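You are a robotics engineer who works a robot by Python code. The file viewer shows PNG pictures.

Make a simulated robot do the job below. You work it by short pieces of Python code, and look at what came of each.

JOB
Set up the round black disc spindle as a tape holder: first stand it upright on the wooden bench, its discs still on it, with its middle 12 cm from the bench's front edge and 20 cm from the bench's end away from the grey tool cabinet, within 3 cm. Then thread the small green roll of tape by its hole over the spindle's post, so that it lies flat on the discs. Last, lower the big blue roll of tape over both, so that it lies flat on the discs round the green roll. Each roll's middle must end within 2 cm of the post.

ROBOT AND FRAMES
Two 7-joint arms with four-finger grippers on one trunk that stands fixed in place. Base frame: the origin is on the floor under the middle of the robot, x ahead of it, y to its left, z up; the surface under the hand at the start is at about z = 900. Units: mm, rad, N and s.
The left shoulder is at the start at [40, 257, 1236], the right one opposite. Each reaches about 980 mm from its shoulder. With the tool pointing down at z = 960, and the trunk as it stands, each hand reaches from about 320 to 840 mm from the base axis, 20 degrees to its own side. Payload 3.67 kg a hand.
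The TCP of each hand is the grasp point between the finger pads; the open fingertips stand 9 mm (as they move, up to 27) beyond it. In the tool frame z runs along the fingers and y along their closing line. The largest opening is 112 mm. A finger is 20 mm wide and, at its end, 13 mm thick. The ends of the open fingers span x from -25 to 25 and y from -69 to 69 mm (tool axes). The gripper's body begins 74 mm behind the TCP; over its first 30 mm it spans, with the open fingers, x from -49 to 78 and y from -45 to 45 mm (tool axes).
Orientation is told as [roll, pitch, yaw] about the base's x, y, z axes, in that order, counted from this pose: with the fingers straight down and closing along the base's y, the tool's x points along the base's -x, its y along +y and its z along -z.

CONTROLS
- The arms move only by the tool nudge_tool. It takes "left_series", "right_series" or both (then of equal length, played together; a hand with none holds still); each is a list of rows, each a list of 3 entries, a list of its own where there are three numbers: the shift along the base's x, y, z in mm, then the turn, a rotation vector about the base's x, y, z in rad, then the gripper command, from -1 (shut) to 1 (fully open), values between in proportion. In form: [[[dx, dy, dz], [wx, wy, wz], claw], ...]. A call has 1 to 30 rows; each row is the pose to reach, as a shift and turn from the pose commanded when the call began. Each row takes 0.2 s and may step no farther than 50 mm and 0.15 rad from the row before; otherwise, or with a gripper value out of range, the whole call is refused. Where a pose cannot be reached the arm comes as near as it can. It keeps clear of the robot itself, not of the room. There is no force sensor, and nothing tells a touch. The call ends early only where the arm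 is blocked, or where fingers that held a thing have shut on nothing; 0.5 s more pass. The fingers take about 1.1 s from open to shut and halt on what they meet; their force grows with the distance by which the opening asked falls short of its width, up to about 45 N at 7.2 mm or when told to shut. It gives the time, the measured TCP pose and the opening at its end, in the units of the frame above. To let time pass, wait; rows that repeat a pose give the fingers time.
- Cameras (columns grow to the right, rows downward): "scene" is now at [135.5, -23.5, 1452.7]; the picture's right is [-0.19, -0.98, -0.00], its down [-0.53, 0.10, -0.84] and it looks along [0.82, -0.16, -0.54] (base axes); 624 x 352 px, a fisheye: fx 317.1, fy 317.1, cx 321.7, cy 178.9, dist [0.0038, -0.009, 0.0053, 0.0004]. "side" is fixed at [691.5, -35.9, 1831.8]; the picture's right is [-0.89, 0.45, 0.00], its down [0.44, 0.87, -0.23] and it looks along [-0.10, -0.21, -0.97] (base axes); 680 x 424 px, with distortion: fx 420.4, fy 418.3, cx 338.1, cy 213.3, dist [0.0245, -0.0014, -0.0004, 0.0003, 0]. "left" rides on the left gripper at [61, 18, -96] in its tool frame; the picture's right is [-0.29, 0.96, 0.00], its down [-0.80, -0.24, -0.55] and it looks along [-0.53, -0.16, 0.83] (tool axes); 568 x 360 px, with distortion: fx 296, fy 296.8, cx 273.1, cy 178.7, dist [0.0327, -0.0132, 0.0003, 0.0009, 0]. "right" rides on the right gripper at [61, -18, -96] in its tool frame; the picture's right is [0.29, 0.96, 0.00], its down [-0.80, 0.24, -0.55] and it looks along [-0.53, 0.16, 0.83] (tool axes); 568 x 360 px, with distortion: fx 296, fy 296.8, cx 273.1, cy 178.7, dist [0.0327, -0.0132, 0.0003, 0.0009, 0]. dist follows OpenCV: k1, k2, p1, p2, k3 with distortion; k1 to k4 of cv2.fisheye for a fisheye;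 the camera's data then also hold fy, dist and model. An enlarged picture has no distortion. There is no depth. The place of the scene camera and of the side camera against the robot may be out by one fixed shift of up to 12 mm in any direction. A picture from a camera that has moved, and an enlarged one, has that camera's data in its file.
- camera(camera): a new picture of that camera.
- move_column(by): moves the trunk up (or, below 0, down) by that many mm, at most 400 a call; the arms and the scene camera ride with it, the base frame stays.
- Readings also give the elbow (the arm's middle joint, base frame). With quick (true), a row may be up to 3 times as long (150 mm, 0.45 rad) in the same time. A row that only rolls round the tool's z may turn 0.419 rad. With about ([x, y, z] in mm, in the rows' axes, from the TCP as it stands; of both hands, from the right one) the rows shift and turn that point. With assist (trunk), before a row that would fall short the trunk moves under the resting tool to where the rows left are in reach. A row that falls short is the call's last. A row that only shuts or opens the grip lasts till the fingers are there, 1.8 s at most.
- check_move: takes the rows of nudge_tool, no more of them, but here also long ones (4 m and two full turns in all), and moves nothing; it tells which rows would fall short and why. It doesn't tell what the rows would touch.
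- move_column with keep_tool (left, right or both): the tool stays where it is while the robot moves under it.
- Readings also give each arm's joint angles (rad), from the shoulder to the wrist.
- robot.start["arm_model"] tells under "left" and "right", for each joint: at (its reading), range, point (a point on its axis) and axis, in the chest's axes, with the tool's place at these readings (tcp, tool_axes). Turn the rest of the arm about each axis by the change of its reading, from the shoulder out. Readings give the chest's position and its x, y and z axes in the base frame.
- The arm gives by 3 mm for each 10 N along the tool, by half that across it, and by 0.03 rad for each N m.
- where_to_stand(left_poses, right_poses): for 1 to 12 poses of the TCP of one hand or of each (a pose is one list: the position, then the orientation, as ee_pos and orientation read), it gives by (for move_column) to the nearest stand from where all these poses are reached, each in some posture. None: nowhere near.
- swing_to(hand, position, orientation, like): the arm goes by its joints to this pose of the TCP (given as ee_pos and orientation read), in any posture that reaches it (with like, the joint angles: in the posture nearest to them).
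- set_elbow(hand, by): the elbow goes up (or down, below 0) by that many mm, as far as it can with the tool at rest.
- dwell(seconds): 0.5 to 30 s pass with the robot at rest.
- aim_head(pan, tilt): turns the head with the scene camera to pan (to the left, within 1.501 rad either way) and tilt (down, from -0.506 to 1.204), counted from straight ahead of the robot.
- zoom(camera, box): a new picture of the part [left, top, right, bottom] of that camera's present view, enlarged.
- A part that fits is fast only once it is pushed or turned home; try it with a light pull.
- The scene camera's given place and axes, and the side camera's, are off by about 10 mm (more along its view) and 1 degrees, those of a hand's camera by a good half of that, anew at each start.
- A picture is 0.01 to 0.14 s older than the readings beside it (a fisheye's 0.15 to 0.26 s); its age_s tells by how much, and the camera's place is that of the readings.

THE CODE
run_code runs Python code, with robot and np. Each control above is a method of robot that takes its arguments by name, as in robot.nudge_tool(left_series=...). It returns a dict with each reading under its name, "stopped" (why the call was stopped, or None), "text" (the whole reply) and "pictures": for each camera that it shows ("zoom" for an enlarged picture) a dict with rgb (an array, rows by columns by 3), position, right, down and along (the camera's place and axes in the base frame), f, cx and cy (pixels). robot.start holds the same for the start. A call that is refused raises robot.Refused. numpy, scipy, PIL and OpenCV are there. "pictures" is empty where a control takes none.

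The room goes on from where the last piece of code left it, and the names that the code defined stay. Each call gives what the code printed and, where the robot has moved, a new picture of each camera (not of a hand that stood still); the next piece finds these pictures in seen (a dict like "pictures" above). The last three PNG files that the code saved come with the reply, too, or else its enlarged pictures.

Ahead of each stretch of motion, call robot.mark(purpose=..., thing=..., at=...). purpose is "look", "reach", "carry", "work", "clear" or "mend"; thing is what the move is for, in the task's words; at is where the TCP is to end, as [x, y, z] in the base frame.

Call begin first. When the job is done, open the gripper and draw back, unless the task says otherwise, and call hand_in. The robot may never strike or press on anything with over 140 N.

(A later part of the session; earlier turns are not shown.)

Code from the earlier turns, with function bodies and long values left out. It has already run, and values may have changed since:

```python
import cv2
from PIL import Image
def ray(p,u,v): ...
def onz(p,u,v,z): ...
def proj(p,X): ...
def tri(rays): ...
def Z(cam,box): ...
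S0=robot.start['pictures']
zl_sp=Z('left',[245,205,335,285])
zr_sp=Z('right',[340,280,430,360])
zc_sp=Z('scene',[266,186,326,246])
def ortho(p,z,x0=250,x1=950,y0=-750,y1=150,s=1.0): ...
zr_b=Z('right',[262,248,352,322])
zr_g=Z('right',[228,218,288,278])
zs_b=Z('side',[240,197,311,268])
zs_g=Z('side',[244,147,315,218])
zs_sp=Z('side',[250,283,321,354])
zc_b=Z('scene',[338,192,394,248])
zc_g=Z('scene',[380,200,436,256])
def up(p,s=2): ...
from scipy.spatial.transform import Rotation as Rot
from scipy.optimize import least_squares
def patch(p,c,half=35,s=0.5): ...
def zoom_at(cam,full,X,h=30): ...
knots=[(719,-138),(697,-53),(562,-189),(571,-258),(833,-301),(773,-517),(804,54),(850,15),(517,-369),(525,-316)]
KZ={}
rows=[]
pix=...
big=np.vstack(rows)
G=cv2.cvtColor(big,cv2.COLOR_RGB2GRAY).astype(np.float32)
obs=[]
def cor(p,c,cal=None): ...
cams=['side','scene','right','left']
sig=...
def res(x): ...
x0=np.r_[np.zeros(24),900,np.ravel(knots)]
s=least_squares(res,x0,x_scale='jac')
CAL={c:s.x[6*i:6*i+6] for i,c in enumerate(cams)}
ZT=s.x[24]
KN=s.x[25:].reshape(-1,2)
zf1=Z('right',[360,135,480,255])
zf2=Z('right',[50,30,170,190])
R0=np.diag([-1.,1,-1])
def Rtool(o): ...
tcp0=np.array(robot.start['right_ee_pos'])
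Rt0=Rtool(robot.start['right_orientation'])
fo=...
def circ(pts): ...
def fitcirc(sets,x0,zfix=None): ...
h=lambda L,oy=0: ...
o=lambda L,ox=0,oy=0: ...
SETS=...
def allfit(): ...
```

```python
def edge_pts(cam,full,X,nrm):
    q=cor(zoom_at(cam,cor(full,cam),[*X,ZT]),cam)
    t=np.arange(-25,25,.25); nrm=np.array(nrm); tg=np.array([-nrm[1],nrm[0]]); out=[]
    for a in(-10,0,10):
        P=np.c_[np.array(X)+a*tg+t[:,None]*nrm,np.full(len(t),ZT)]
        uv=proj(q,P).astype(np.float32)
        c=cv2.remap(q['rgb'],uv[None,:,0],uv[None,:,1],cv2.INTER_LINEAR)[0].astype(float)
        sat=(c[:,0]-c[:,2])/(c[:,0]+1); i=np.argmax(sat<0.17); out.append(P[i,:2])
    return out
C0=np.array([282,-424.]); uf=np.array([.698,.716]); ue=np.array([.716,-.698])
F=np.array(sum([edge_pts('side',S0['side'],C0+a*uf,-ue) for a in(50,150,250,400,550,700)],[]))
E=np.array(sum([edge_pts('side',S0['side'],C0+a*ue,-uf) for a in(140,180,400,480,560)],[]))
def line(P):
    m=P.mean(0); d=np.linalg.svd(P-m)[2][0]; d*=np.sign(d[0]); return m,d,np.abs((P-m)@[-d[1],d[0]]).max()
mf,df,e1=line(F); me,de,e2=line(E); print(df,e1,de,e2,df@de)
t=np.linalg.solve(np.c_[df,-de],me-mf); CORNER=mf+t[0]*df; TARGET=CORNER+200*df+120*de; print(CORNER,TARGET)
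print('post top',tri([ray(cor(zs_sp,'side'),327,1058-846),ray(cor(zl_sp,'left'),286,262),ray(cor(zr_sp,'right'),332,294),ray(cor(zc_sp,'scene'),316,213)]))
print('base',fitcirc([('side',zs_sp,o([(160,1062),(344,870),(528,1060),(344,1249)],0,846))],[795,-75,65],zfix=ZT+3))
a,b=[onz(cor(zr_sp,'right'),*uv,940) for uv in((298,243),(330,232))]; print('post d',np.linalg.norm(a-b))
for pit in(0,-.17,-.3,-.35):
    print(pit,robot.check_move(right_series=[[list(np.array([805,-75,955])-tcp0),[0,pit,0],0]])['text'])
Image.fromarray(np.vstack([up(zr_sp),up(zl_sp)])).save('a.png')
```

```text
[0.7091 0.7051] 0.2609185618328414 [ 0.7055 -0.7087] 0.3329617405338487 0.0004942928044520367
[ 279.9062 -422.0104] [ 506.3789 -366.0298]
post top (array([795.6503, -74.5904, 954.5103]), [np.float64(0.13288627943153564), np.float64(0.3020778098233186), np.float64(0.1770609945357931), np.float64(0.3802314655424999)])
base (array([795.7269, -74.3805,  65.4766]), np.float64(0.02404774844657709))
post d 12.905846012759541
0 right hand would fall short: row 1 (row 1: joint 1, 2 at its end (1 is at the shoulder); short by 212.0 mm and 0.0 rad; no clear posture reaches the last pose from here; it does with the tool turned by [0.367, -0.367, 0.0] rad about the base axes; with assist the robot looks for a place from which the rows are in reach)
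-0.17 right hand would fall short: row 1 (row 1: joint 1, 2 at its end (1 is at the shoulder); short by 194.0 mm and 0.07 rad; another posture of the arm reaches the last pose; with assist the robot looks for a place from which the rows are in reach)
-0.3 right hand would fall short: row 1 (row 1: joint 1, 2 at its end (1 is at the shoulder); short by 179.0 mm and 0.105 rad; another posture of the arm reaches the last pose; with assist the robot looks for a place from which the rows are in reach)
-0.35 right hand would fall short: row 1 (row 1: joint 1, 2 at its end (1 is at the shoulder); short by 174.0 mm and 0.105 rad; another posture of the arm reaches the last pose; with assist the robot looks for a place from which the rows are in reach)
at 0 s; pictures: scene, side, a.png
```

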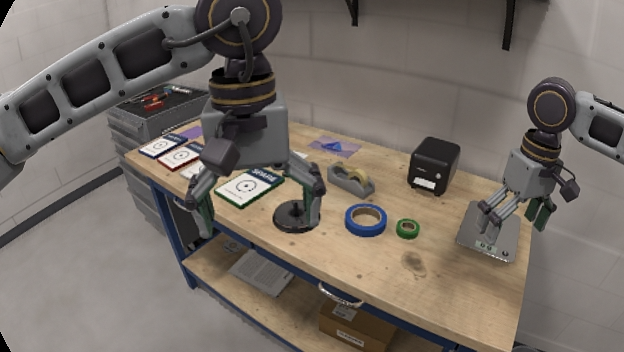

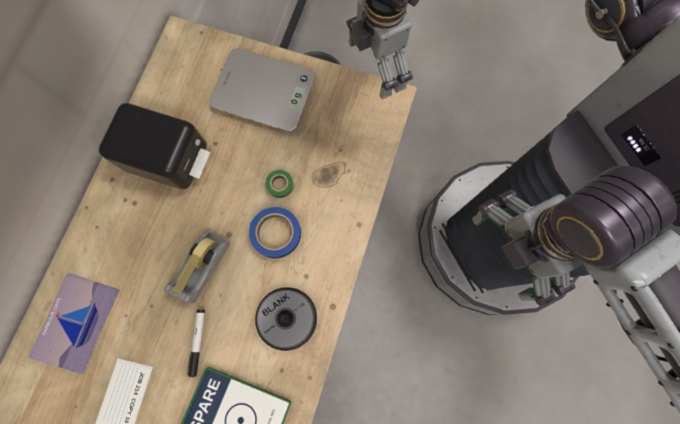

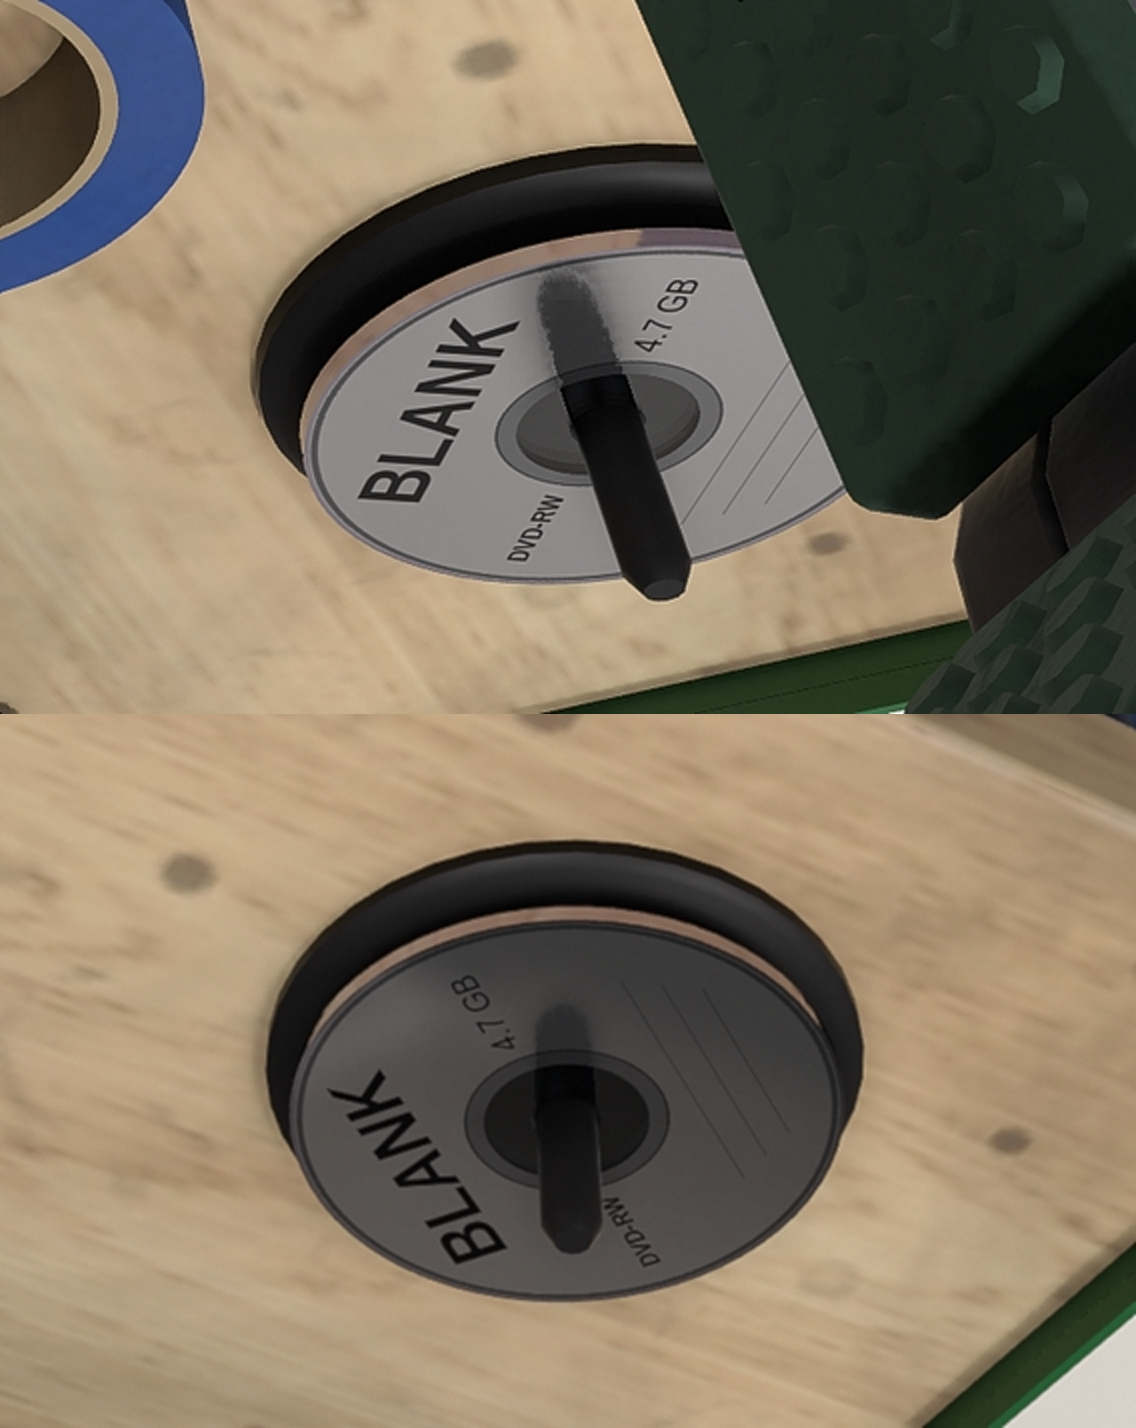

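```python
AM=robot.start['arm_model']['right']; CH=np.array(robot.start['chest position']); CA=np.array(robot.start['chest axes']).T
def fk(q,AM=AM,ch=None):
    ch=CH if ch is None else ch
    R=np.eye(3); t=np.zeros(3); pts=[]
    for i in range(7):
        p=np.array(AM['point'][i]); a=np.array(AM['axis'][i]); a=a/np.linalg.norm(a)
        pts.append(ch+CA@(R@p+t))
        Ri=Rot.from_rotvec(a*(q[i]-AM['at'][i])).as_matrix()
        t=R@(p-Ri@p)+t; R=R@Ri
    return ch+CA@(R@np.array(AM['tcp'])+t),CA@R@np.array(AM['tool_axes']).T,np.array(pts)
q0=np.array(robot.start['right_joint angles']); print(fk(q0))
lo,hi=np.array(AM['range']).T
def ik(pos,ori,qs,w=0.3):
    Rg=Rtool(ori)
    def f(q):
        p,R,_=fk(q); return np.r_[p-pos,300*Rot.from_matrix(R@Rg.T).as_rotvec(),w*(q-qs)]
    s=least_squares(f,np.clip(qs,lo+.06,hi-.06),bounds=(lo+.05,hi-.05)); return s.x,np.linalg.norm(s.fun[:6])
rng=np.random.default_rng(0)
for pit in(-.17,-.3):
    print('near',pit,*ik([800,-75,1010],[0,pit,0],q0))
    for i in range(8):
        q,e=ik([800,-75,1010],[0,pit,0],rng.uniform(lo,hi))
        if e<1: print(q,fk(q)[2][3])
for tgt in([426,-404,1026],[526,-404,1026],[600,-300,1026],[506,-366,955],[680,-349,940],[737,-250,950]):
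    print(tgt,robot.check_move(right_series=[[list(np.array(tgt)-tcp0),[0,0,0],0]])['text'])
```

```text
(array([ 420.4518, -402.3476, 1128.7616]), array([[-1.    ,  0.0014,  0.003 ],
       [ 0.0014,  1.    ,  0.    ],
       [-0.003 ,  0.    , -1.    ]]), array([[  39.7691, -181.0091, 1235.5793],
       [  39.7548, -256.5095, 1235.6585],
       [  39.1303, -358.6594, 1261.464 ],
       [  69.4294, -595.7931, 1328.1029],
       [ 192.917 , -551.5374, 1341.994 ],
       [ 419.7844, -402.3662, 1350.2682],
       [ 419.9777, -402.3375, 1295.2665]]))
near -0.17 [-1.1019  2.5156  0.9577  1.5617  1.8103 -0.8851  0.8184] 160.03844716045077
[ 1.7284 -0.0568 -2.2793  0.4725  2.2171 -1.259   0.4286] [ 388.0953 -211.9247 1269.6562]
[ 1.4741 -0.0105 -1.2259  0.4716 -1.9979  1.485  -2.688 ] [ 390.1806 -222.3694 1212.6299]
[ 1.5176  0.001  -1.4018  0.4716 -1.8219  1.4476 -2.6746] [ 390.9259 -224.9525 1222.4018]
near -0.3 [-1.1019  2.5156  0.9495  1.5929  1.6866 -0.8191  0.9021] 146.08113807912514
[ 1.7708  0.1038 -2.115   0.7895 -1.2316  1.1129 -2.508 ] [ 388.377  -265.2885 1289.2058]
[ 1.2024 -0.0139 -0.6287  0.7899  0.4718 -1.5891  0.4416] [ 376.6846 -232.6461 1133.6103]
[ 1.2511  0.0425 -0.7961  0.7899  0.6422 -1.5543  0.4975] [ 381.0505 -248.3731 1146.4704]
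[ 1.3078  0.0893 -0.9644  0.7899  0.8085 -1.5112  0.5461] [ 384.7641 -261.3988 1161.8603]
[426, -404, 1026] every row is in reach
[526, -404, 1026] every row is in reach
[600, -300, 1026] every row is in reach
[506, -366, 955] every row is in reach
[680, -349, 940] every row is in reach
[737, -250, 950] right hand would fall short: row 1 (row 1: joint 1, 2 at its end (1 is at the shoulder); short by 71.0 mm and 0.0 rad; another posture of the arm reaches the last pose; with assist the robot looks for a place from which the rows are in reach)
at 0 s; pictures: scene, side
```

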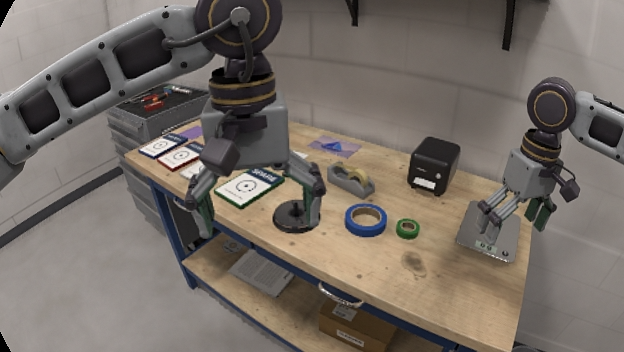

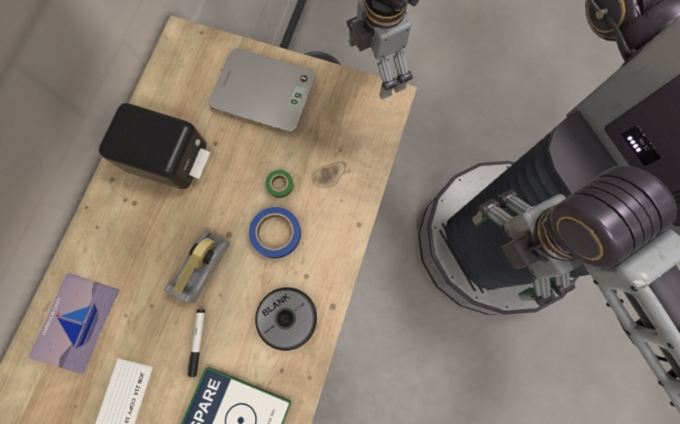

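```python
PRE=np.array([790,-74.5,1020]); PIT=-.27
off=np.array([5.5,-2,-2.8])
for q3 in(-1.3,-1.6,-1.9):
    qg,e=ik(PRE-off,[0,PIT,0],np.array([1.55,.15,q3,.8,-q3-.1,-1.3,.6])); print(qg,e)
    for a in np.linspace(0,1,9):
        p,R,pts=fk(q0+a*(qg-q0)); print('  ',p.round(),R[:,2].round(2),pts[3].round(),pts[5].round())
    q=qg
    for P,ori in(([806,-75,958],[0,PIT,0]),([650,-220,1020],[0,PIT,0]),([516,-366,958],[0,PIT,0]),([680,-349,935],[0,0,0]),([506,-366,955],[0,0,0]),([737,-292,950],[0,0,0]),([506,-408,965],[0,0,0])):
        q,e=ik(P-off,ori,q); print('   >',q.round(2),round(e,2),fk(q)[2][3].round())
```

```text
[ 1.4773  0.1858 -1.3628  0.8591  1.2112 -1.4397  0.6595] 0.00010244312107211476
   [ 420. -402. 1129.] [ 0.  0. -1.] [  69. -596. 1328.] [ 420. -402. 1350.]
   [ 463. -447. 1104.] [ 0.09  0.16 -0.98] [  68. -608. 1257.] [ 444. -483. 1322.]
   [ 508. -461. 1059.] [ 0.14  0.29 -0.95] [  93. -602. 1189.] [ 478. -526. 1269.]
   [ 561. -438. 1009.] [ 0.15  0.39 -0.91] [ 139. -580. 1136.] [ 528. -524. 1211.]
   [ 616. -380.  969.] [ 0.12  0.44 -0.89] [ 199. -543. 1104.] [ 589. -477. 1166.]
   [ 668. -299.  947.] [ 0.09  0.42 -0.9 ] [ 263. -492. 1098.] [ 649. -393. 1147.]
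   [ 713. -213.  948.] [ 0.08  0.34 -0.94] [ 322. -431. 1117.] [ 695. -289. 1155.]
   [ 750. -135.  972.] [ 0.13  0.19 -0.97] [ 367. -363. 1156.] [ 721. -178. 1187.]
   [ 785.  -72. 1023.] [ 0.27 -0.   -0.96] [ 390. -290. 1209.] [ 725.  -73. 1236.]
   > [ 1.41  0.11 -1.38  0.7   1.19 -1.33  0.59] 0.0 [ 389. -264. 1187.]
   > [ 1.38  0.83 -1.33  1.69  1.25 -1.51  0.84] 0.0 [ 298. -494. 1194.]
   > [ 1.26  1.4  -1.4   2.11  1.28 -1.28  0.74] 0.0 [ 128. -597. 1213.]
   > [ 1.35  0.81 -1.41  1.26  1.43 -1.53  0.44] 0.0 [ 300. -489. 1182.]
   > [ 1.31  1.28 -1.41  1.95  1.47 -1.51  0.66] 0.0 [ 167. -584. 1207.]
   > [ 1.42  0.56 -1.44  0.97  1.44 -1.54  0.4 ] 0.0 [ 351. -416. 1192.]
   > [ 1.37  1.35 -1.45  1.92  1.5  -1.51  0.57] 0.0 [ 147. -592. 1217.]
[ 1.5988  0.1947 -1.6296  0.8591  1.4567 -1.3369  0.6847] 0.00011959630821789509
   [ 420. -402. 1129.] [ 0.  0. -1.] [  69. -596. 1328.] [ 420. -402. 1350.]
   [ 460. -440. 1098.] [ 0.07  0.19 -0.98] [  68. -608. 1257.] [ 445. -483. 1314.]
   [ 505. -444. 1049.] [ 0.11  0.35 -0.93] [  94. -602. 1190.] [ 481. -522. 1255.]
   [ 556. -409.  998.] [ 0.1   0.46 -0.88] [ 143. -580. 1139.] [ 534. -511. 1193.]
   [ 609. -341.  959.] [ 0.07  0.51 -0.86] [ 206. -542. 1111.] [ 595. -454. 1149.]
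   [ 658. -258.  939.] [ 0.03  0.49 -0.87] [ 272. -491. 1111.] [ 652. -366. 1132.]
   [ 699. -177.  939.] [ 0.02  0.39 -0.92] [ 331. -430. 1137.] [ 694. -262. 1144.]
   [ 740. -114.  964.] [ 0.1   0.22 -0.97] [ 372. -363. 1184.] [ 719. -162. 1179.]
   [ 785.  -72. 1023.] [ 0.27 -0.   -0.96] [ 391. -293. 1244.] [ 725.  -73. 1236.]
   > [ 1.51  0.12 -1.65  0.7   1.44 -1.25  0.62] 0.0 [ 392. -265. 1213.]
   > [ 1.62  0.84 -1.64  1.69  1.4  -1.36  0.88] 0.0 [ 298. -497. 1247.]
   > [ 1.56  1.4  -1.71  2.11  1.3  -1.24  0.75] 0.0 [ 130. -598. 1230.]
   > [ 1.5   0.81 -1.65  1.26  1.56 -1.43  0.45] 0.0 [ 304. -489. 1215.]
   > [ 1.52  1.29 -1.65  1.95  1.51 -1.46  0.67] 0.0 [ 169. -585. 1227.]
   > [ 1.5   0.56 -1.61  0.97  1.57 -1.47  0.4 ] 0.0 [ 353. -417. 1213.]
   > [ 1.51  1.35 -1.62  1.92  1.52 -1.48  0.57] 0.0 [ 148. -592. 1228.]
[ 1.7185  0.1718 -1.8959  0.859   1.7079 -1.2309  0.6834] 0.00016669543019713783
   [ 420. -402. 1129.] [ 0.  0. -1.] [  69. -596. 1328.] [ 420. -402. 1350.]
   [ 457. -433. 1091.] [ 0.05  0.23 -0.97] [  68. -608. 1255.] [ 446. -484. 1306.]
   [ 501. -425. 1038.] [ 0.07  0.42 -0.91] [  97. -601. 1187.] [ 485. -517. 1239.]
   [ 551. -376.  986.] [ 0.05  0.54 -0.84] [ 149. -578. 1138.] [ 540. -495. 1173.]
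   [ 601. -298.  949.] [ 0.    0.59 -0.81] [ 215. -538. 1115.] [ 600. -427. 1128.]
   [ 643. -211.  929.] [-0.05  0.55 -0.83] [ 283. -486. 1122.] [ 654. -333. 1113.]
   [ 682. -138.  928.] [-0.04  0.43 -0.9 ] [ 340. -424. 1157.] [ 692. -233. 1128.]
   [727. -92. 954.] [ 0.06  0.24 -0.97] [ 377. -356. 1212.] [ 715. -144. 1168.]
   [ 785.  -72. 1023.] [ 0.27 -0.   -0.96] [ 389. -286. 1277.] [ 725.  -73. 1236.]
   > [ 1.61  0.1  -1.91  0.7   1.7  -1.16  0.62] 0.0 [ 393. -260. 1238.]
   > [ 1.87  0.8  -1.96  1.69  1.55 -1.21  0.89] 0.0 [ 297. -488. 1304.]
   > [ 1.86  1.38 -2.04  2.11  1.33 -1.19  0.77] 0.0 [ 133. -596. 1249.]
   > [ 1.65  0.79 -1.89  1.26  1.71 -1.34  0.44] 0.0 [ 309. -485. 1247.]
   > [ 1.74  1.27 -1.9   1.95  1.56 -1.4   0.67] 0.0 [ 172. -583. 1248.]
   > [ 1.59  0.55 -1.79  0.97  1.7  -1.41  0.4 ] 0.0 [ 355. -414. 1234.]
   > [ 1.66  1.35 -1.78  1.92  1.55 -1.45  0.57] 0.0 [ 149. -592. 1239.]
at 0 s; pictures: none, as the robot has not moved
```

```python
for P in([780,-80,1060],[760,-100,1080],[700,-150,1100],[620,-230,1110]):
  for q3 in(-.4,-.7,-1.0):
    qg,e=ik(np.array(P)-off,[0,PIT,0],np.array([1.0-.3*q3,.15,q3,.9,-q3,-1.5,.6]))
    path=[fk(q0+a*(qg-q0)) for a in np.linspace(0,1,21)]
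    T=np.array([p[0] for p in path]); d=(T[-1]-T[0]); d/=np.linalg.norm(d)
    print(P,qg.round(2),round(e,2),'minz',T[:,2].min().round(),'dev',np.linalg.norm(np.cross(T-T[0],d),axis=1).max().round(),'elbow',path[-1][2][3].round(),min(p[2][3][2] for p in path).round())
```

```text
[780, -80, 1060] [ 1.19 -0.01 -0.54  0.93  0.43 -1.77  0.44] 0.0 minz 989.0 dev 216.0 elbow [ 377. -237. 1132.] 1053.0
[780, -80, 1060] [ 1.27  0.09 -0.79  0.93  0.69 -1.7   0.54] 0.0 minz 986.0 dev 197.0 elbow [ 383. -266. 1155.] 1071.0
[780, -80, 1060] [ 1.38  0.17 -1.04  0.93  0.95 -1.62  0.62] 0.0 minz 983.0 dev 178.0 elbow [ 387. -290. 1185.] 1089.0
[760, -100, 1080] [ 1.16  0.05 -0.54  1.08  0.46 -1.85  0.46] 0.0 minz 1007.0 dev 196.0 elbow [ 373. -259. 1120.] 1054.0
[760, -100, 1080] [ 1.25  0.17 -0.77  1.08  0.72 -1.78  0.57] 0.0 minz 1006.0 dev 179.0 elbow [ 379. -293. 1146.] 1074.0
[760, -100, 1080] [ 1.37  0.26 -1.02  1.08  0.97 -1.68  0.66] 0.0 minz 1005.0 dev 161.0 elbow [ 382. -321. 1182.] 1096.0
[700, -150, 1100] [ 1.11  0.31 -0.64  1.43  0.72 -1.96  0.6 ] 0.0 minz 1035.0 dev 141.0 elbow [ 356. -344. 1106.] 1069.0
[700, -150, 1100] [ 1.14  0.35 -0.71  1.43  0.79 -1.92  0.64] 0.0 minz 1036.0 dev 137.0 elbow [ 357. -357. 1118.] 1079.0
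[700, -150, 1100] [ 1.29  0.47 -0.96  1.43  1.03 -1.8   0.74] 0.0 minz 1039.0 dev 123.0 elbow [ 357. -393. 1164.] 1110.0
[620, -230, 1110] [ 1.06  0.67 -0.69  1.78  1.02 -1.96  0.73] 0.0 minz 1068.0 dev 85.0 elbow [ 303. -459. 1117.] 1105.0
[620, -230, 1110] [ 1.06  0.67 -0.69  1.78  1.02 -1.96  0.73] 0.0 minz 1068.0 dev 85.0 elbow [ 303. -459. 1117.] 1105.0
[620, -230, 1110] [ 1.18  0.76 -0.86  1.78  1.15 -1.86  0.79] 0.0 minz 1071.0 dev 79.0 elbow [ 298. -482. 1152.] 1132.0
at 0 s; pictures: none, as the robot has not moved
```

```python
CMD={'p':None,'o':None,'g':1.0}
VIEWS=[]
def claw(w): return float(np.clip(2*w/112-1,-1,1))
def plan(way,ori=None,g=None,n=None,vmax=42,ease=True,smooth=True):
    from scipy.interpolate import BSpline
    p0=CMD['p']; pts=np.array([p0]+[np.array(w,float) for w in way])
    k=min(2,len(pts)-1) if smooth else 1
    kn=np.r_[np.zeros(k),np.linspace(0,1,len(pts)-k+1),np.ones(k)]
    D=BSpline(kn,pts,k)(np.linspace(0,1,400)); L=np.r_[0,np.cumsum(np.linalg.norm(np.diff(D,axis=0),axis=1))]
    ori=CMD['o'] if ori is None else ori; g=CMD['g'] if g is None else g
    rv=(Rot.from_euler('xyz',ori)*Rot.from_euler('xyz',CMD['o']).inv()).as_rotvec()
    n=n or int(max(2,np.ceil(1.5*L[-1]/vmax),np.ceil(1.5*np.linalg.norm(rv)/.14)))
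    rows=[]
    for i in range(1,n+1):
        t=i/n; s=3*t*t-2*t**3 if ease else t
        p=np.array([np.interp(s*L[-1],L,D[:,j]) for j in range(3)])
        rows.append([(p-p0).tolist(),(rv*s).tolist(),CMD['g']+(g-CMD['g'])*min(1,t*1.3)])
    return rows,pts[-1],np.array(ori,float),g
def show(r):
    global LAST; LAST=r
    print({k:r[k] for k in('stopped','time_s','right_ee_pos','right_orientation','right_opening','right_joint angles','chest position')})
def go(*a,**k):
    rows,p,o_,g=plan(*a,**k); r=robot.nudge_tool(right_series=rows); show(r)
    CMD.update(p=p,o=o_,g=g)
    if r['stopped']: print(r['text']); raise RuntimeError('stopped')
    return r
def chk(*a,**k): return robot.check_move(right_series=plan(*a,**k)[0])['text']
def grip(g):
    r=robot.nudge_tool(right_series=[[[0,0,0],[0,0,0],g]]); CMD['g']=g; show(r); return r
robot.mark(purpose='reach',thing='black disc spindle',at=[806,-75,959])
r=robot.swing_to(hand='right',position=[700,-150,1100],orientation=[0,PIT,0],like=[1.33,.5,-1.05,1.43,1.1,-1.76,.76]); show(r)
CMD.update(p=np.array([700,-150,1100.]),o=np.array([0,PIT,0]))
def snap(tag):
    full=robot.camera(camera='right')['pictures']['right']
    d={'tag':tag,'full':full,'tcp':np.array(LAST['right_ee_pos']),'ori':np.array(LAST['right_orientation']),'k':{}}
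    for i,k in enumerate(KN):
        if (np.r_[k,ZT]-full['position'])@full['along']>30:
            q=zoom_at('right',cor(full,'right'),[*k,ZT],h=40)
            if q: d['k'][i]=q
    VIEWS.append(d); return d
v1=snap('swing')
t=chk([[790,-74.5,1012]],g=claw(50)); print(t)
if 'every row' in t and not r['stopped']:
    go([[790,-74.5,1012]],g=claw(50)); v2=snap('pre')
```

```text
{'stopped': None, 'time_s': 6.2, 'right_ee_pos': [699.2, -150.4, 1100.8], 'right_orientation': [0.0, -0.267, 0.0], 'right_opening': 112.3, 'right_joint angles': [1.372, 0.52, -1.086, 1.433, 1.131, -1.731, 0.778], 'chest position': [6.3, 0.4, 1236.1]}
every row is in reach
{'stopped': None, 'time_s': 7.8, 'right_ee_pos': [789.7, -73.5, 1010.8], 'right_orientation': [-0.002, -0.267, -0.002], 'right_opening': 49.5, 'right_joint angles': [1.386, 0.166, -1.183, 0.864, 1.037, -1.496, 0.632], 'chest position': [6.4, -0.1, 1235.3]}
at 8 s; pictures: scene, right, side, 086_zoom.png, 090_zoom.png, 091_zoom.png
```

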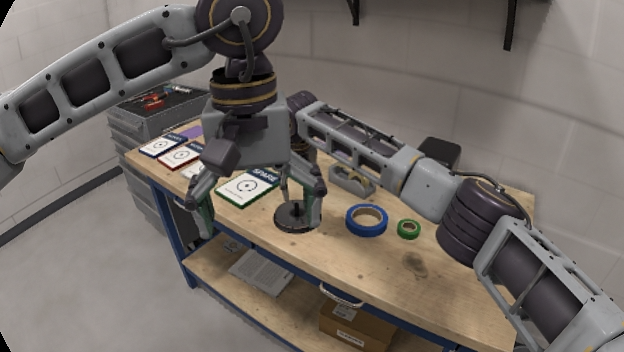

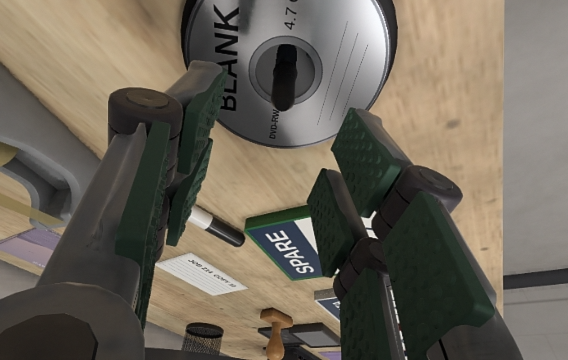

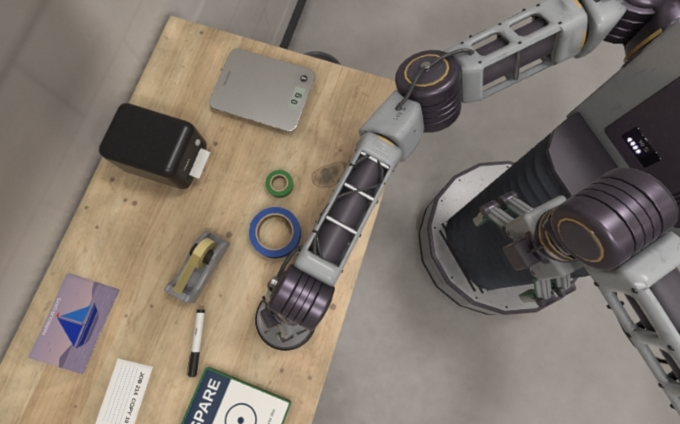

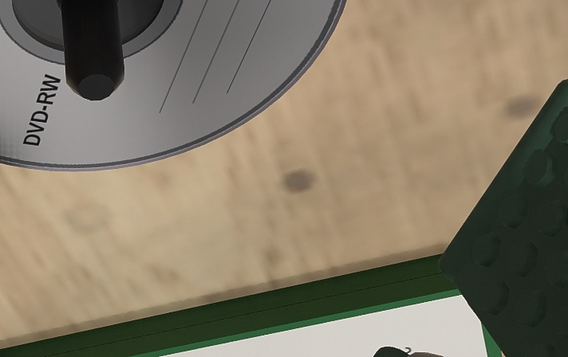

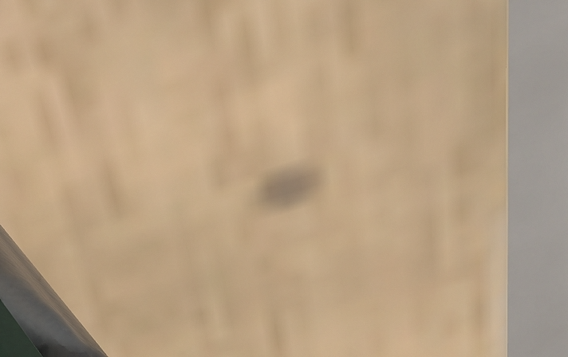

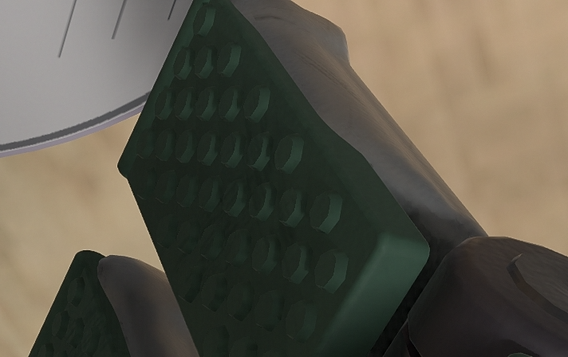

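```python
zp=Z('right',[170,0,410,150]); zf3=Z('right',[150,50,400,215])
def ring(c,r,z,n=72):
    a=np.linspace(0,2*np.pi,n); return np.c_[c[0]+r*np.cos(a),c[1]+r*np.sin(a),np.full(n,z)]
def overlay(p,cam,rings,s=2):
    im=up(p,s).copy(); q=cor(p,cam)
    for P in rings:
        for u,v in proj(q,P):
            if abs(u)<5000 and abs(v)<5000: cv2.circle(im,(int(round((u+.5)*s-.5)),int(round((v+.5)*s-.5))),1,(255,0,0),-1)
    return im
SP=[795.7,-74.5]
Image.fromarray(np.vstack([overlay(zp,'right',[ring(SP,59.3,922.8),ring(SP,4,954.5,12),ring(SP,7,922.8,12)]),up(zf3)])).save('a.png')
rows2=[np.hstack([patch(cor(v['k'][i],'right'),[*KN[i],ZT],half=22,s=.25) if i in v['k'] else np.zeros((176,176,3),np.uint8) for i in range(10)]) for v in VIEWS]
Image.fromarray(np.vstack(rows2)).save('b.png'); Image.fromarray(up(v1['full'])).save('c.png')
```

```text
at 8 s; pictures: a.png, b.png, c.png
```

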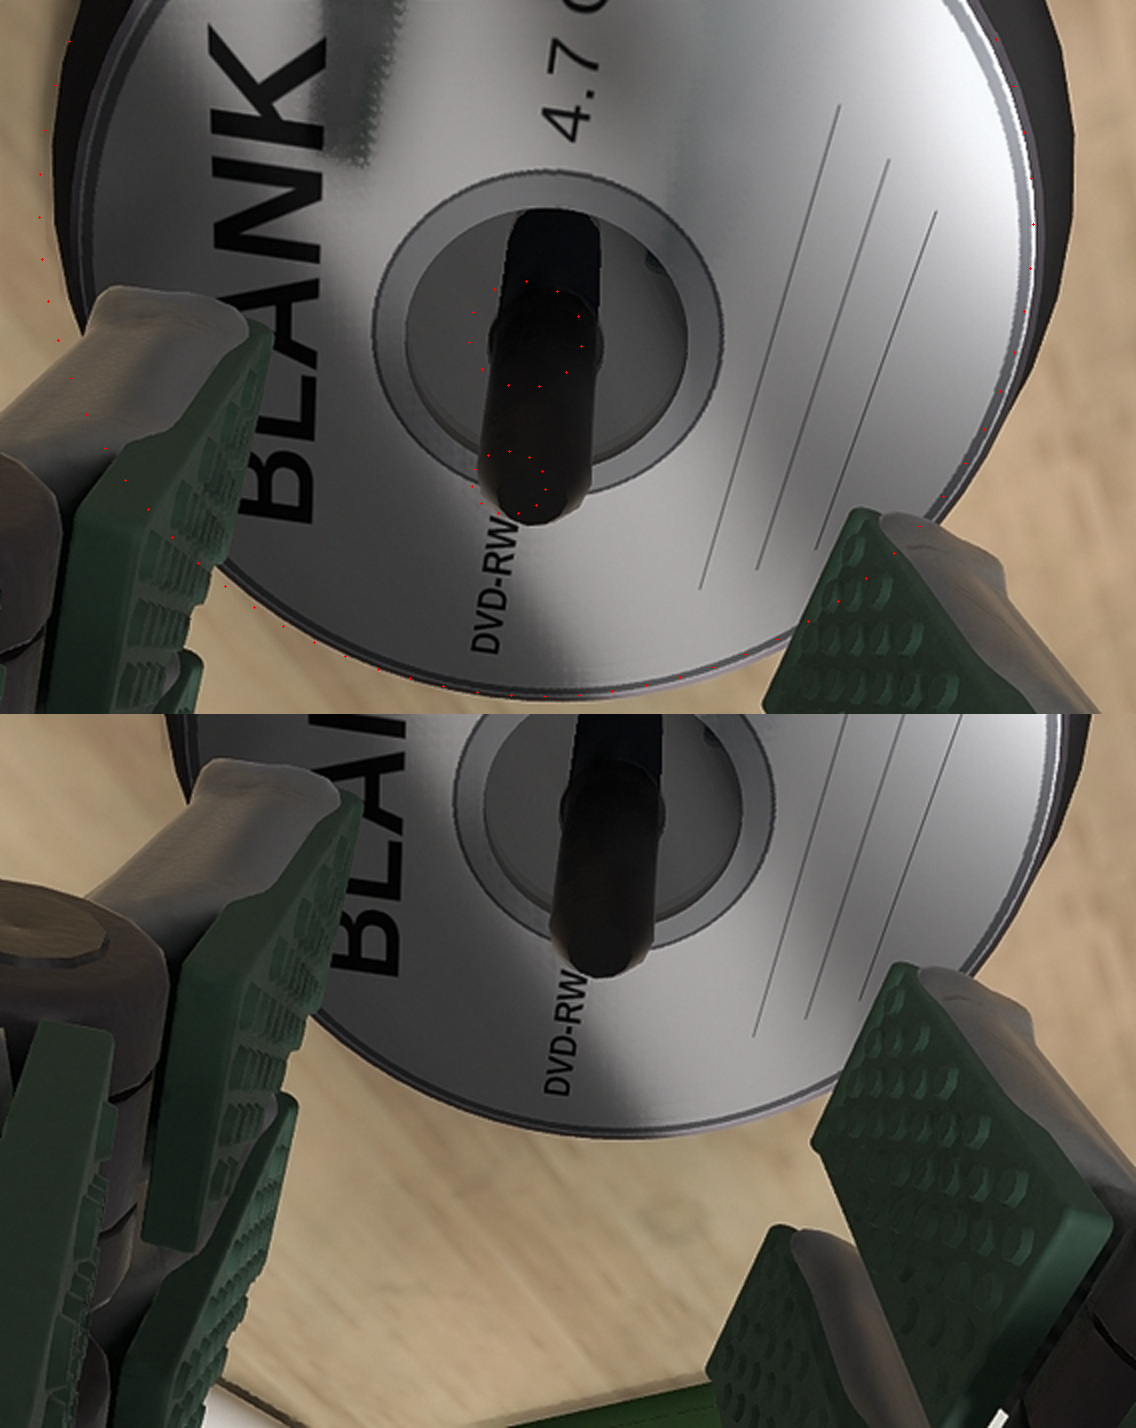

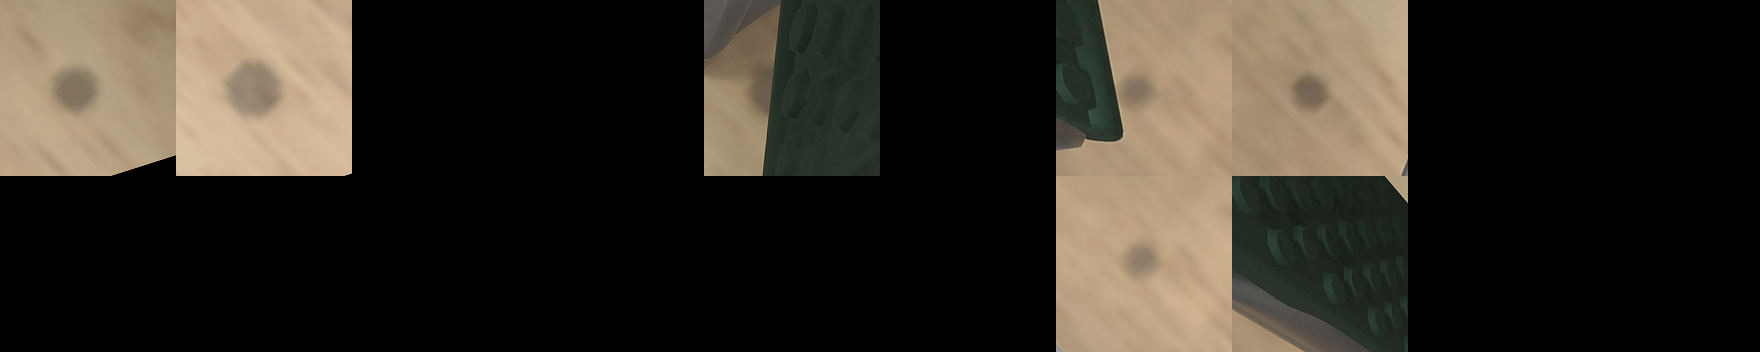

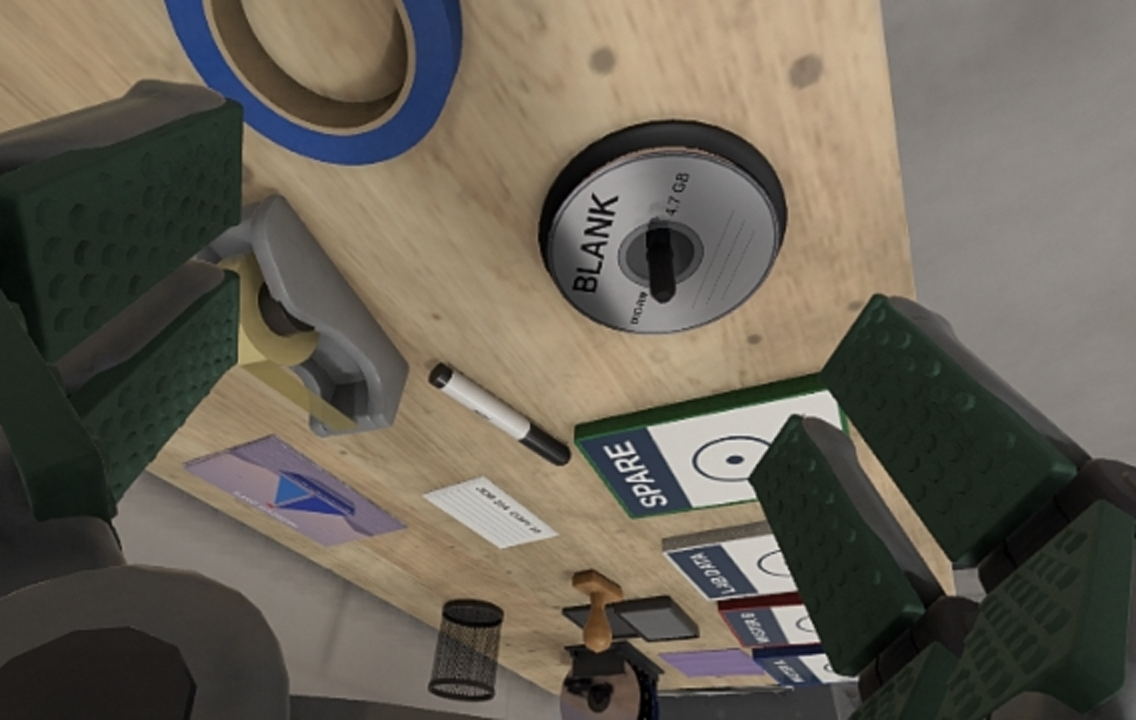

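```python
def addk(v,row,L):
    for i,(u,w) in L.items():
        X=[KN[i][0]+22-(w-176*row)*.25,KN[i][1]+22-(u-176*i)*.25,ZT]
        obs.append(('right',v['k'][i],i,proj(cor(v['k'][i],'right'),X)[0]))
addk(v1,0,{0:(75,89),1:(254,88),6:(1136,91),7:(1310,91)}); addk(v2,1,{6:(1141,260)})
post_obs=[('side',zs_sp,(327,1058-846)),('left',zl_sp,(286,262)),('right',zr_sp,(331.5,294.5)),('scene',zc_sp,(316,213)),('right',zp,(533/2-.25,494/2-.25))]
fo2=[(zf3,(897,960-714),25,1),(zf3,(809,1143-714),5,1),(zf3,(775,1223-714),-5,1),(zf3,(704,1370-714),-25,1),(zf3,(364,799-714),25,-1),(zf3,(299,1101-714),-5,-1)]
disc_pts=h([(72,190),(1045,205),(560,702),(240,586),(760,655),(985,450)])
def bundle():
    global CAL,ZT,KN,POST
    def res(x):
        cal={c:x[6*i:6*i+6] for i,c in enumerate(cams)}; zt=x[24]; P=x[25:45].reshape(-1,2); post=x[45:48]; xo,xi,dy,z1,z2,zd=x[48:54]
        r=[cal[c]/sig[c] for c in cams]
        for j,(c,p,i,uv) in enumerate(obs):
            r.append((proj(cor(p,c,cal),[*P[i],zt])[0]-uv)/p['f']/(0.0005 if j<34 else .003))
        for j,(c,p,uv) in enumerate(post_obs): r.append((proj(cor(p,c,cal),post)[0]-uv)/p['f']/(0.0007 if j<4 else .003))
        for F,T,O,w,zz in((fo,tcp0,robot.start['right_orientation'],112.1,z1),(fo2,v2['tcp'],v2['ori'],49.7,z2)):
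            for p,uv,fx,sy in F:
                X=T+Rtool(O)@[np.sign(fx)*(xo if abs(fx)>10 else xi),sy*(w/2+dy),zz]
                r.append((proj(cor(p,'right',cal),X)[0]-(np.array(uv)/2-.25))/p['f']/.003)
        r.append([(z1-9)/.7,(xo-25.3)/.5,(dy-1)/1.5])
        r.append([(np.linalg.norm(onz(cor(zp,'right',cal),u,v,zd)[:2]-post[:2])-60)/.5 for u,v in disc_pts])
        r.append([(np.linalg.norm(onz(cor(p,c,cal),u,v,zd)[:2]-post[:2])-60)/.5 for c,p,pts in SETS['disc top'] for u,v in pts])
        return np.concatenate(r)
    x0=np.r_[np.concatenate([CAL[c] for c in cams]),ZT,KN.ravel(),795,-74,954,25,5,1,9,24,922]
    s=least_squares(res,x0,x_scale='jac'); sd=np.sqrt(np.diag(np.linalg.inv(s.jac.T@s.jac)))
    CAL={c:s.x[6*i:6*i+6] for i,c in enumerate(cams)}; ZT=s.x[24]; KN=s.x[25:45].reshape(-1,2); POST=s.x[45:48]
    print(s.cost,len(s.fun),s.x[:24].reshape(4,6),'ZT',ZT,sd[24],s.x[45:],sd[45:],sd[12:18])
bundle(); allfit()
```

```text
80.469116175137 163 [[-3.8994  6.1078  2.9592 -0.0046 -0.001   0.0037]
 [-9.5396  4.0709 -0.2271  0.0082 -0.0036  0.0009]
 [-0.5126  0.8969 10.6784  0.0007  0.0065  0.0008]
 [ 4.3719  0.596   1.1039 -0.0127 -0.0017 -0.0017]] ZT 897.1346716584476 0.9692762871464159 [805.0466 -69.9298 946.8361  24.3018   4.668   -1.2317   8.9806  21.173  914.8302] [0.7036 0.2966 0.9671 0.1961 0.1516 0.2914 0.6643 0.8245 0.9468] [0.1614 0.4108 0.8402 0.0009 0.001  0.0009]
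blue top out (array([ 745.7672, -247.6282,   56.0865,  922.1982]), np.float64(0.2734575727088284))
blue top in (array([ 745.6929, -247.5461,   38.0618,  922.1586]), np.float64(0.16189960616571852))
green top out (array([ 688.664 , -346.5989,   31.0116,  916.4015]), np.float64(0.2027033626604684))
green top in (array([ 688.7646, -346.5359,   17.3928,  916.102 ]), np.float64(0.17372765197034923))
disc top (array([805.049 , -69.8627,  59.9882, 914.8326]), np.float64(0.9650320544098747))
at 8 s; pictures: none, as the robot has not moved
```

```python
zc2=Z('scene',[262,165,332,235]); zl2=Z('left',[235,200,345,310])
def tips(tcp,ori,w,z): return np.array([tcp+Rtool(ori)@[x,s*w/2,z] for x in(25,5,-5,-25) for s in(1,-1)])
T=tips(v2['tcp'],v2['ori'],49.7,21.2)
Image.fromarray(overlay(zc2,'scene',[T,ring(POST,60,914.8),[POST]])).save('a.png')
Image.fromarray(overlay(zl2,'left',[T,ring(POST,60,914.8),[POST]])).save('b.png')
```

```text
at 8 s; pictures: a.png, b.png
```

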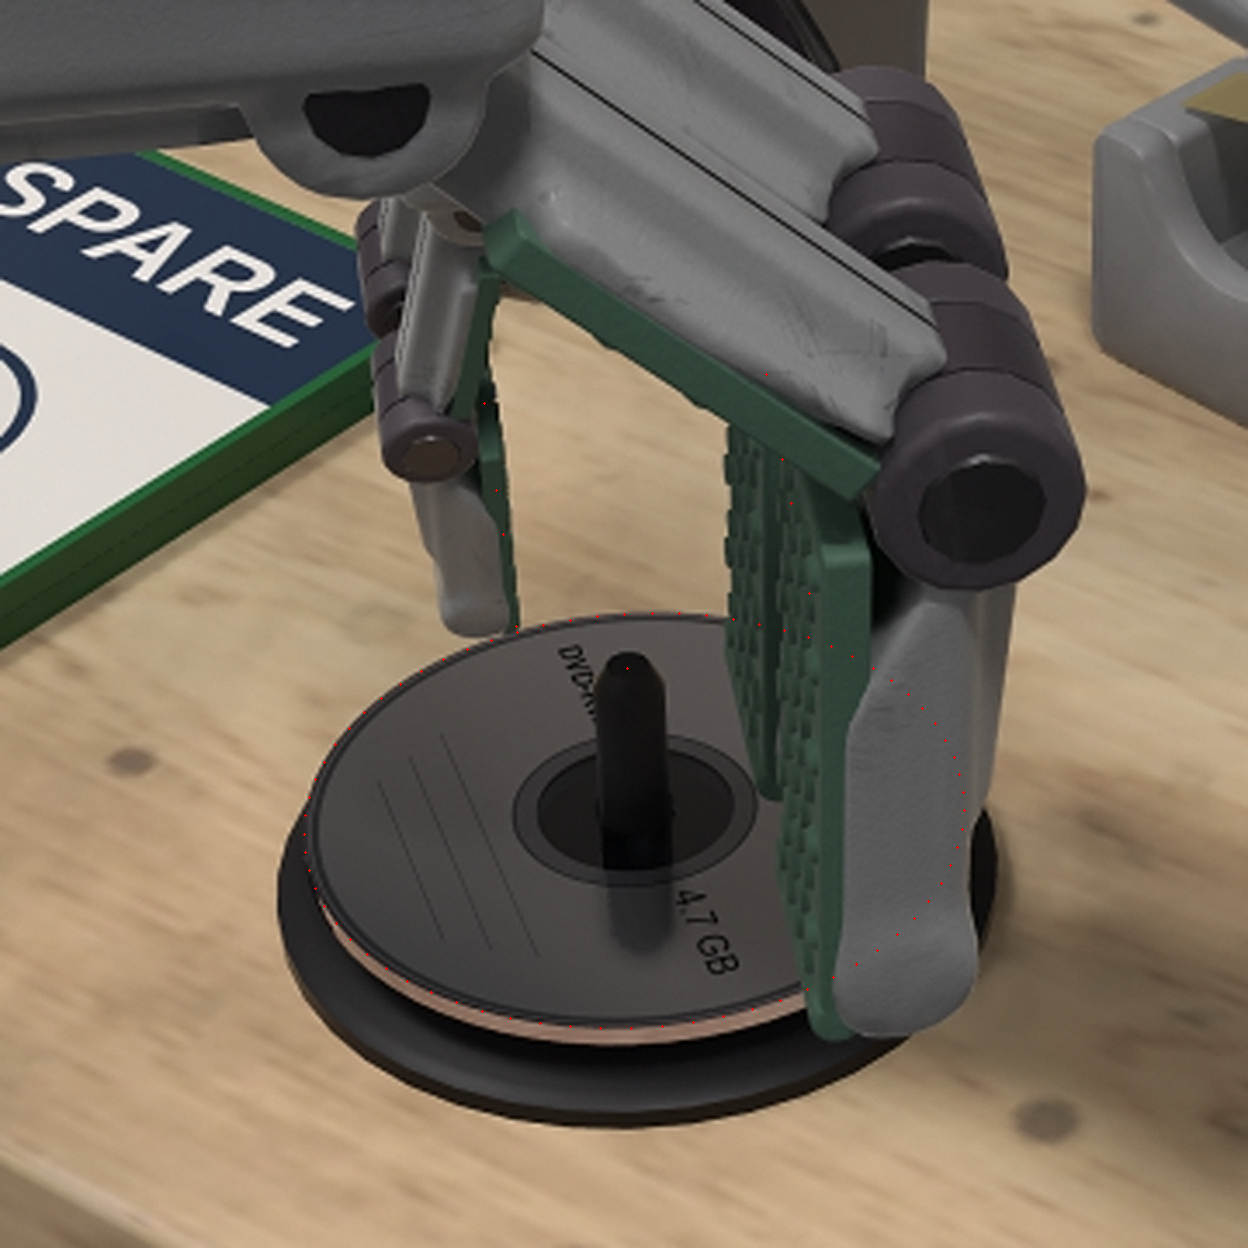

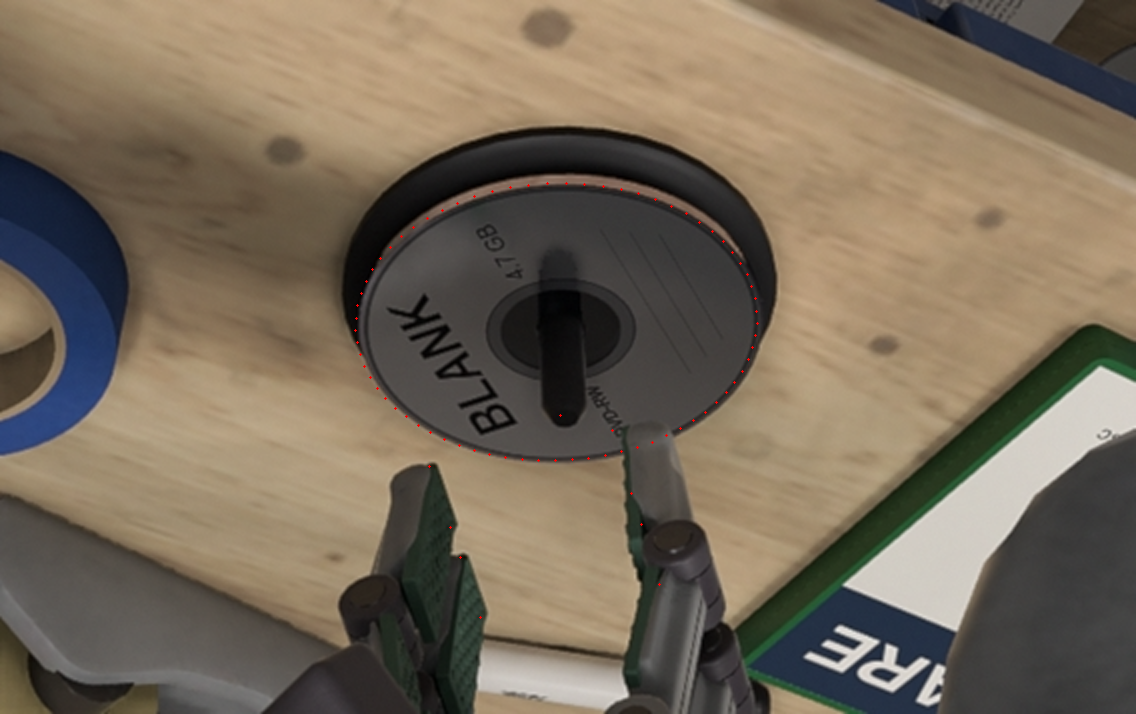

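```python
robot.mark(purpose='reach',thing='black disc spindle',at=[814,-71,952])
t=chk([[810,-71,980],[814,-71,952]],g=claw(32),n=5); print(t)
if 'every row' in t:
    go([[810,-71,980],[814,-71,952]],g=claw(32),n=5)
    v3=snap('grasp'); zp3=Z('right',[170,20,400,200]); zl3=Z('left',[255,215,325,285]); zc3=Z('scene',[268,180,328,240])
    T=tips(v3['tcp'],v3['ori'],LAST['right_opening'],23)
    Image.fromarray(np.vstack([overlay(zp3,'right',[T,ring(POST,60,914.8),ring(POST,4,POST[2],12)]),overlay(zl3,'left',[T,ring(POST,60,914.8),[POST]])])).save('a.png')
    Image.fromarray(overlay(zc3,'scene',[T,ring(POST,60,914.8),[POST]])).save('b.png')
```

```text
every row is in reach
{'stopped': None, 'time_s': 9.4, 'right_ee_pos': [813.5, -69.1, 952.6], 'right_orientation': [-0.004, -0.27, -0.002], 'right_opening': 31.9, 'right_joint angles': [1.358, 0.038, -1.189, 0.6, 1.004, -1.36, 0.529], 'chest position': [6.4, -0.2, 1235.3]}
at 9 s; pictures: scene, right, side, a.png, b.png
```

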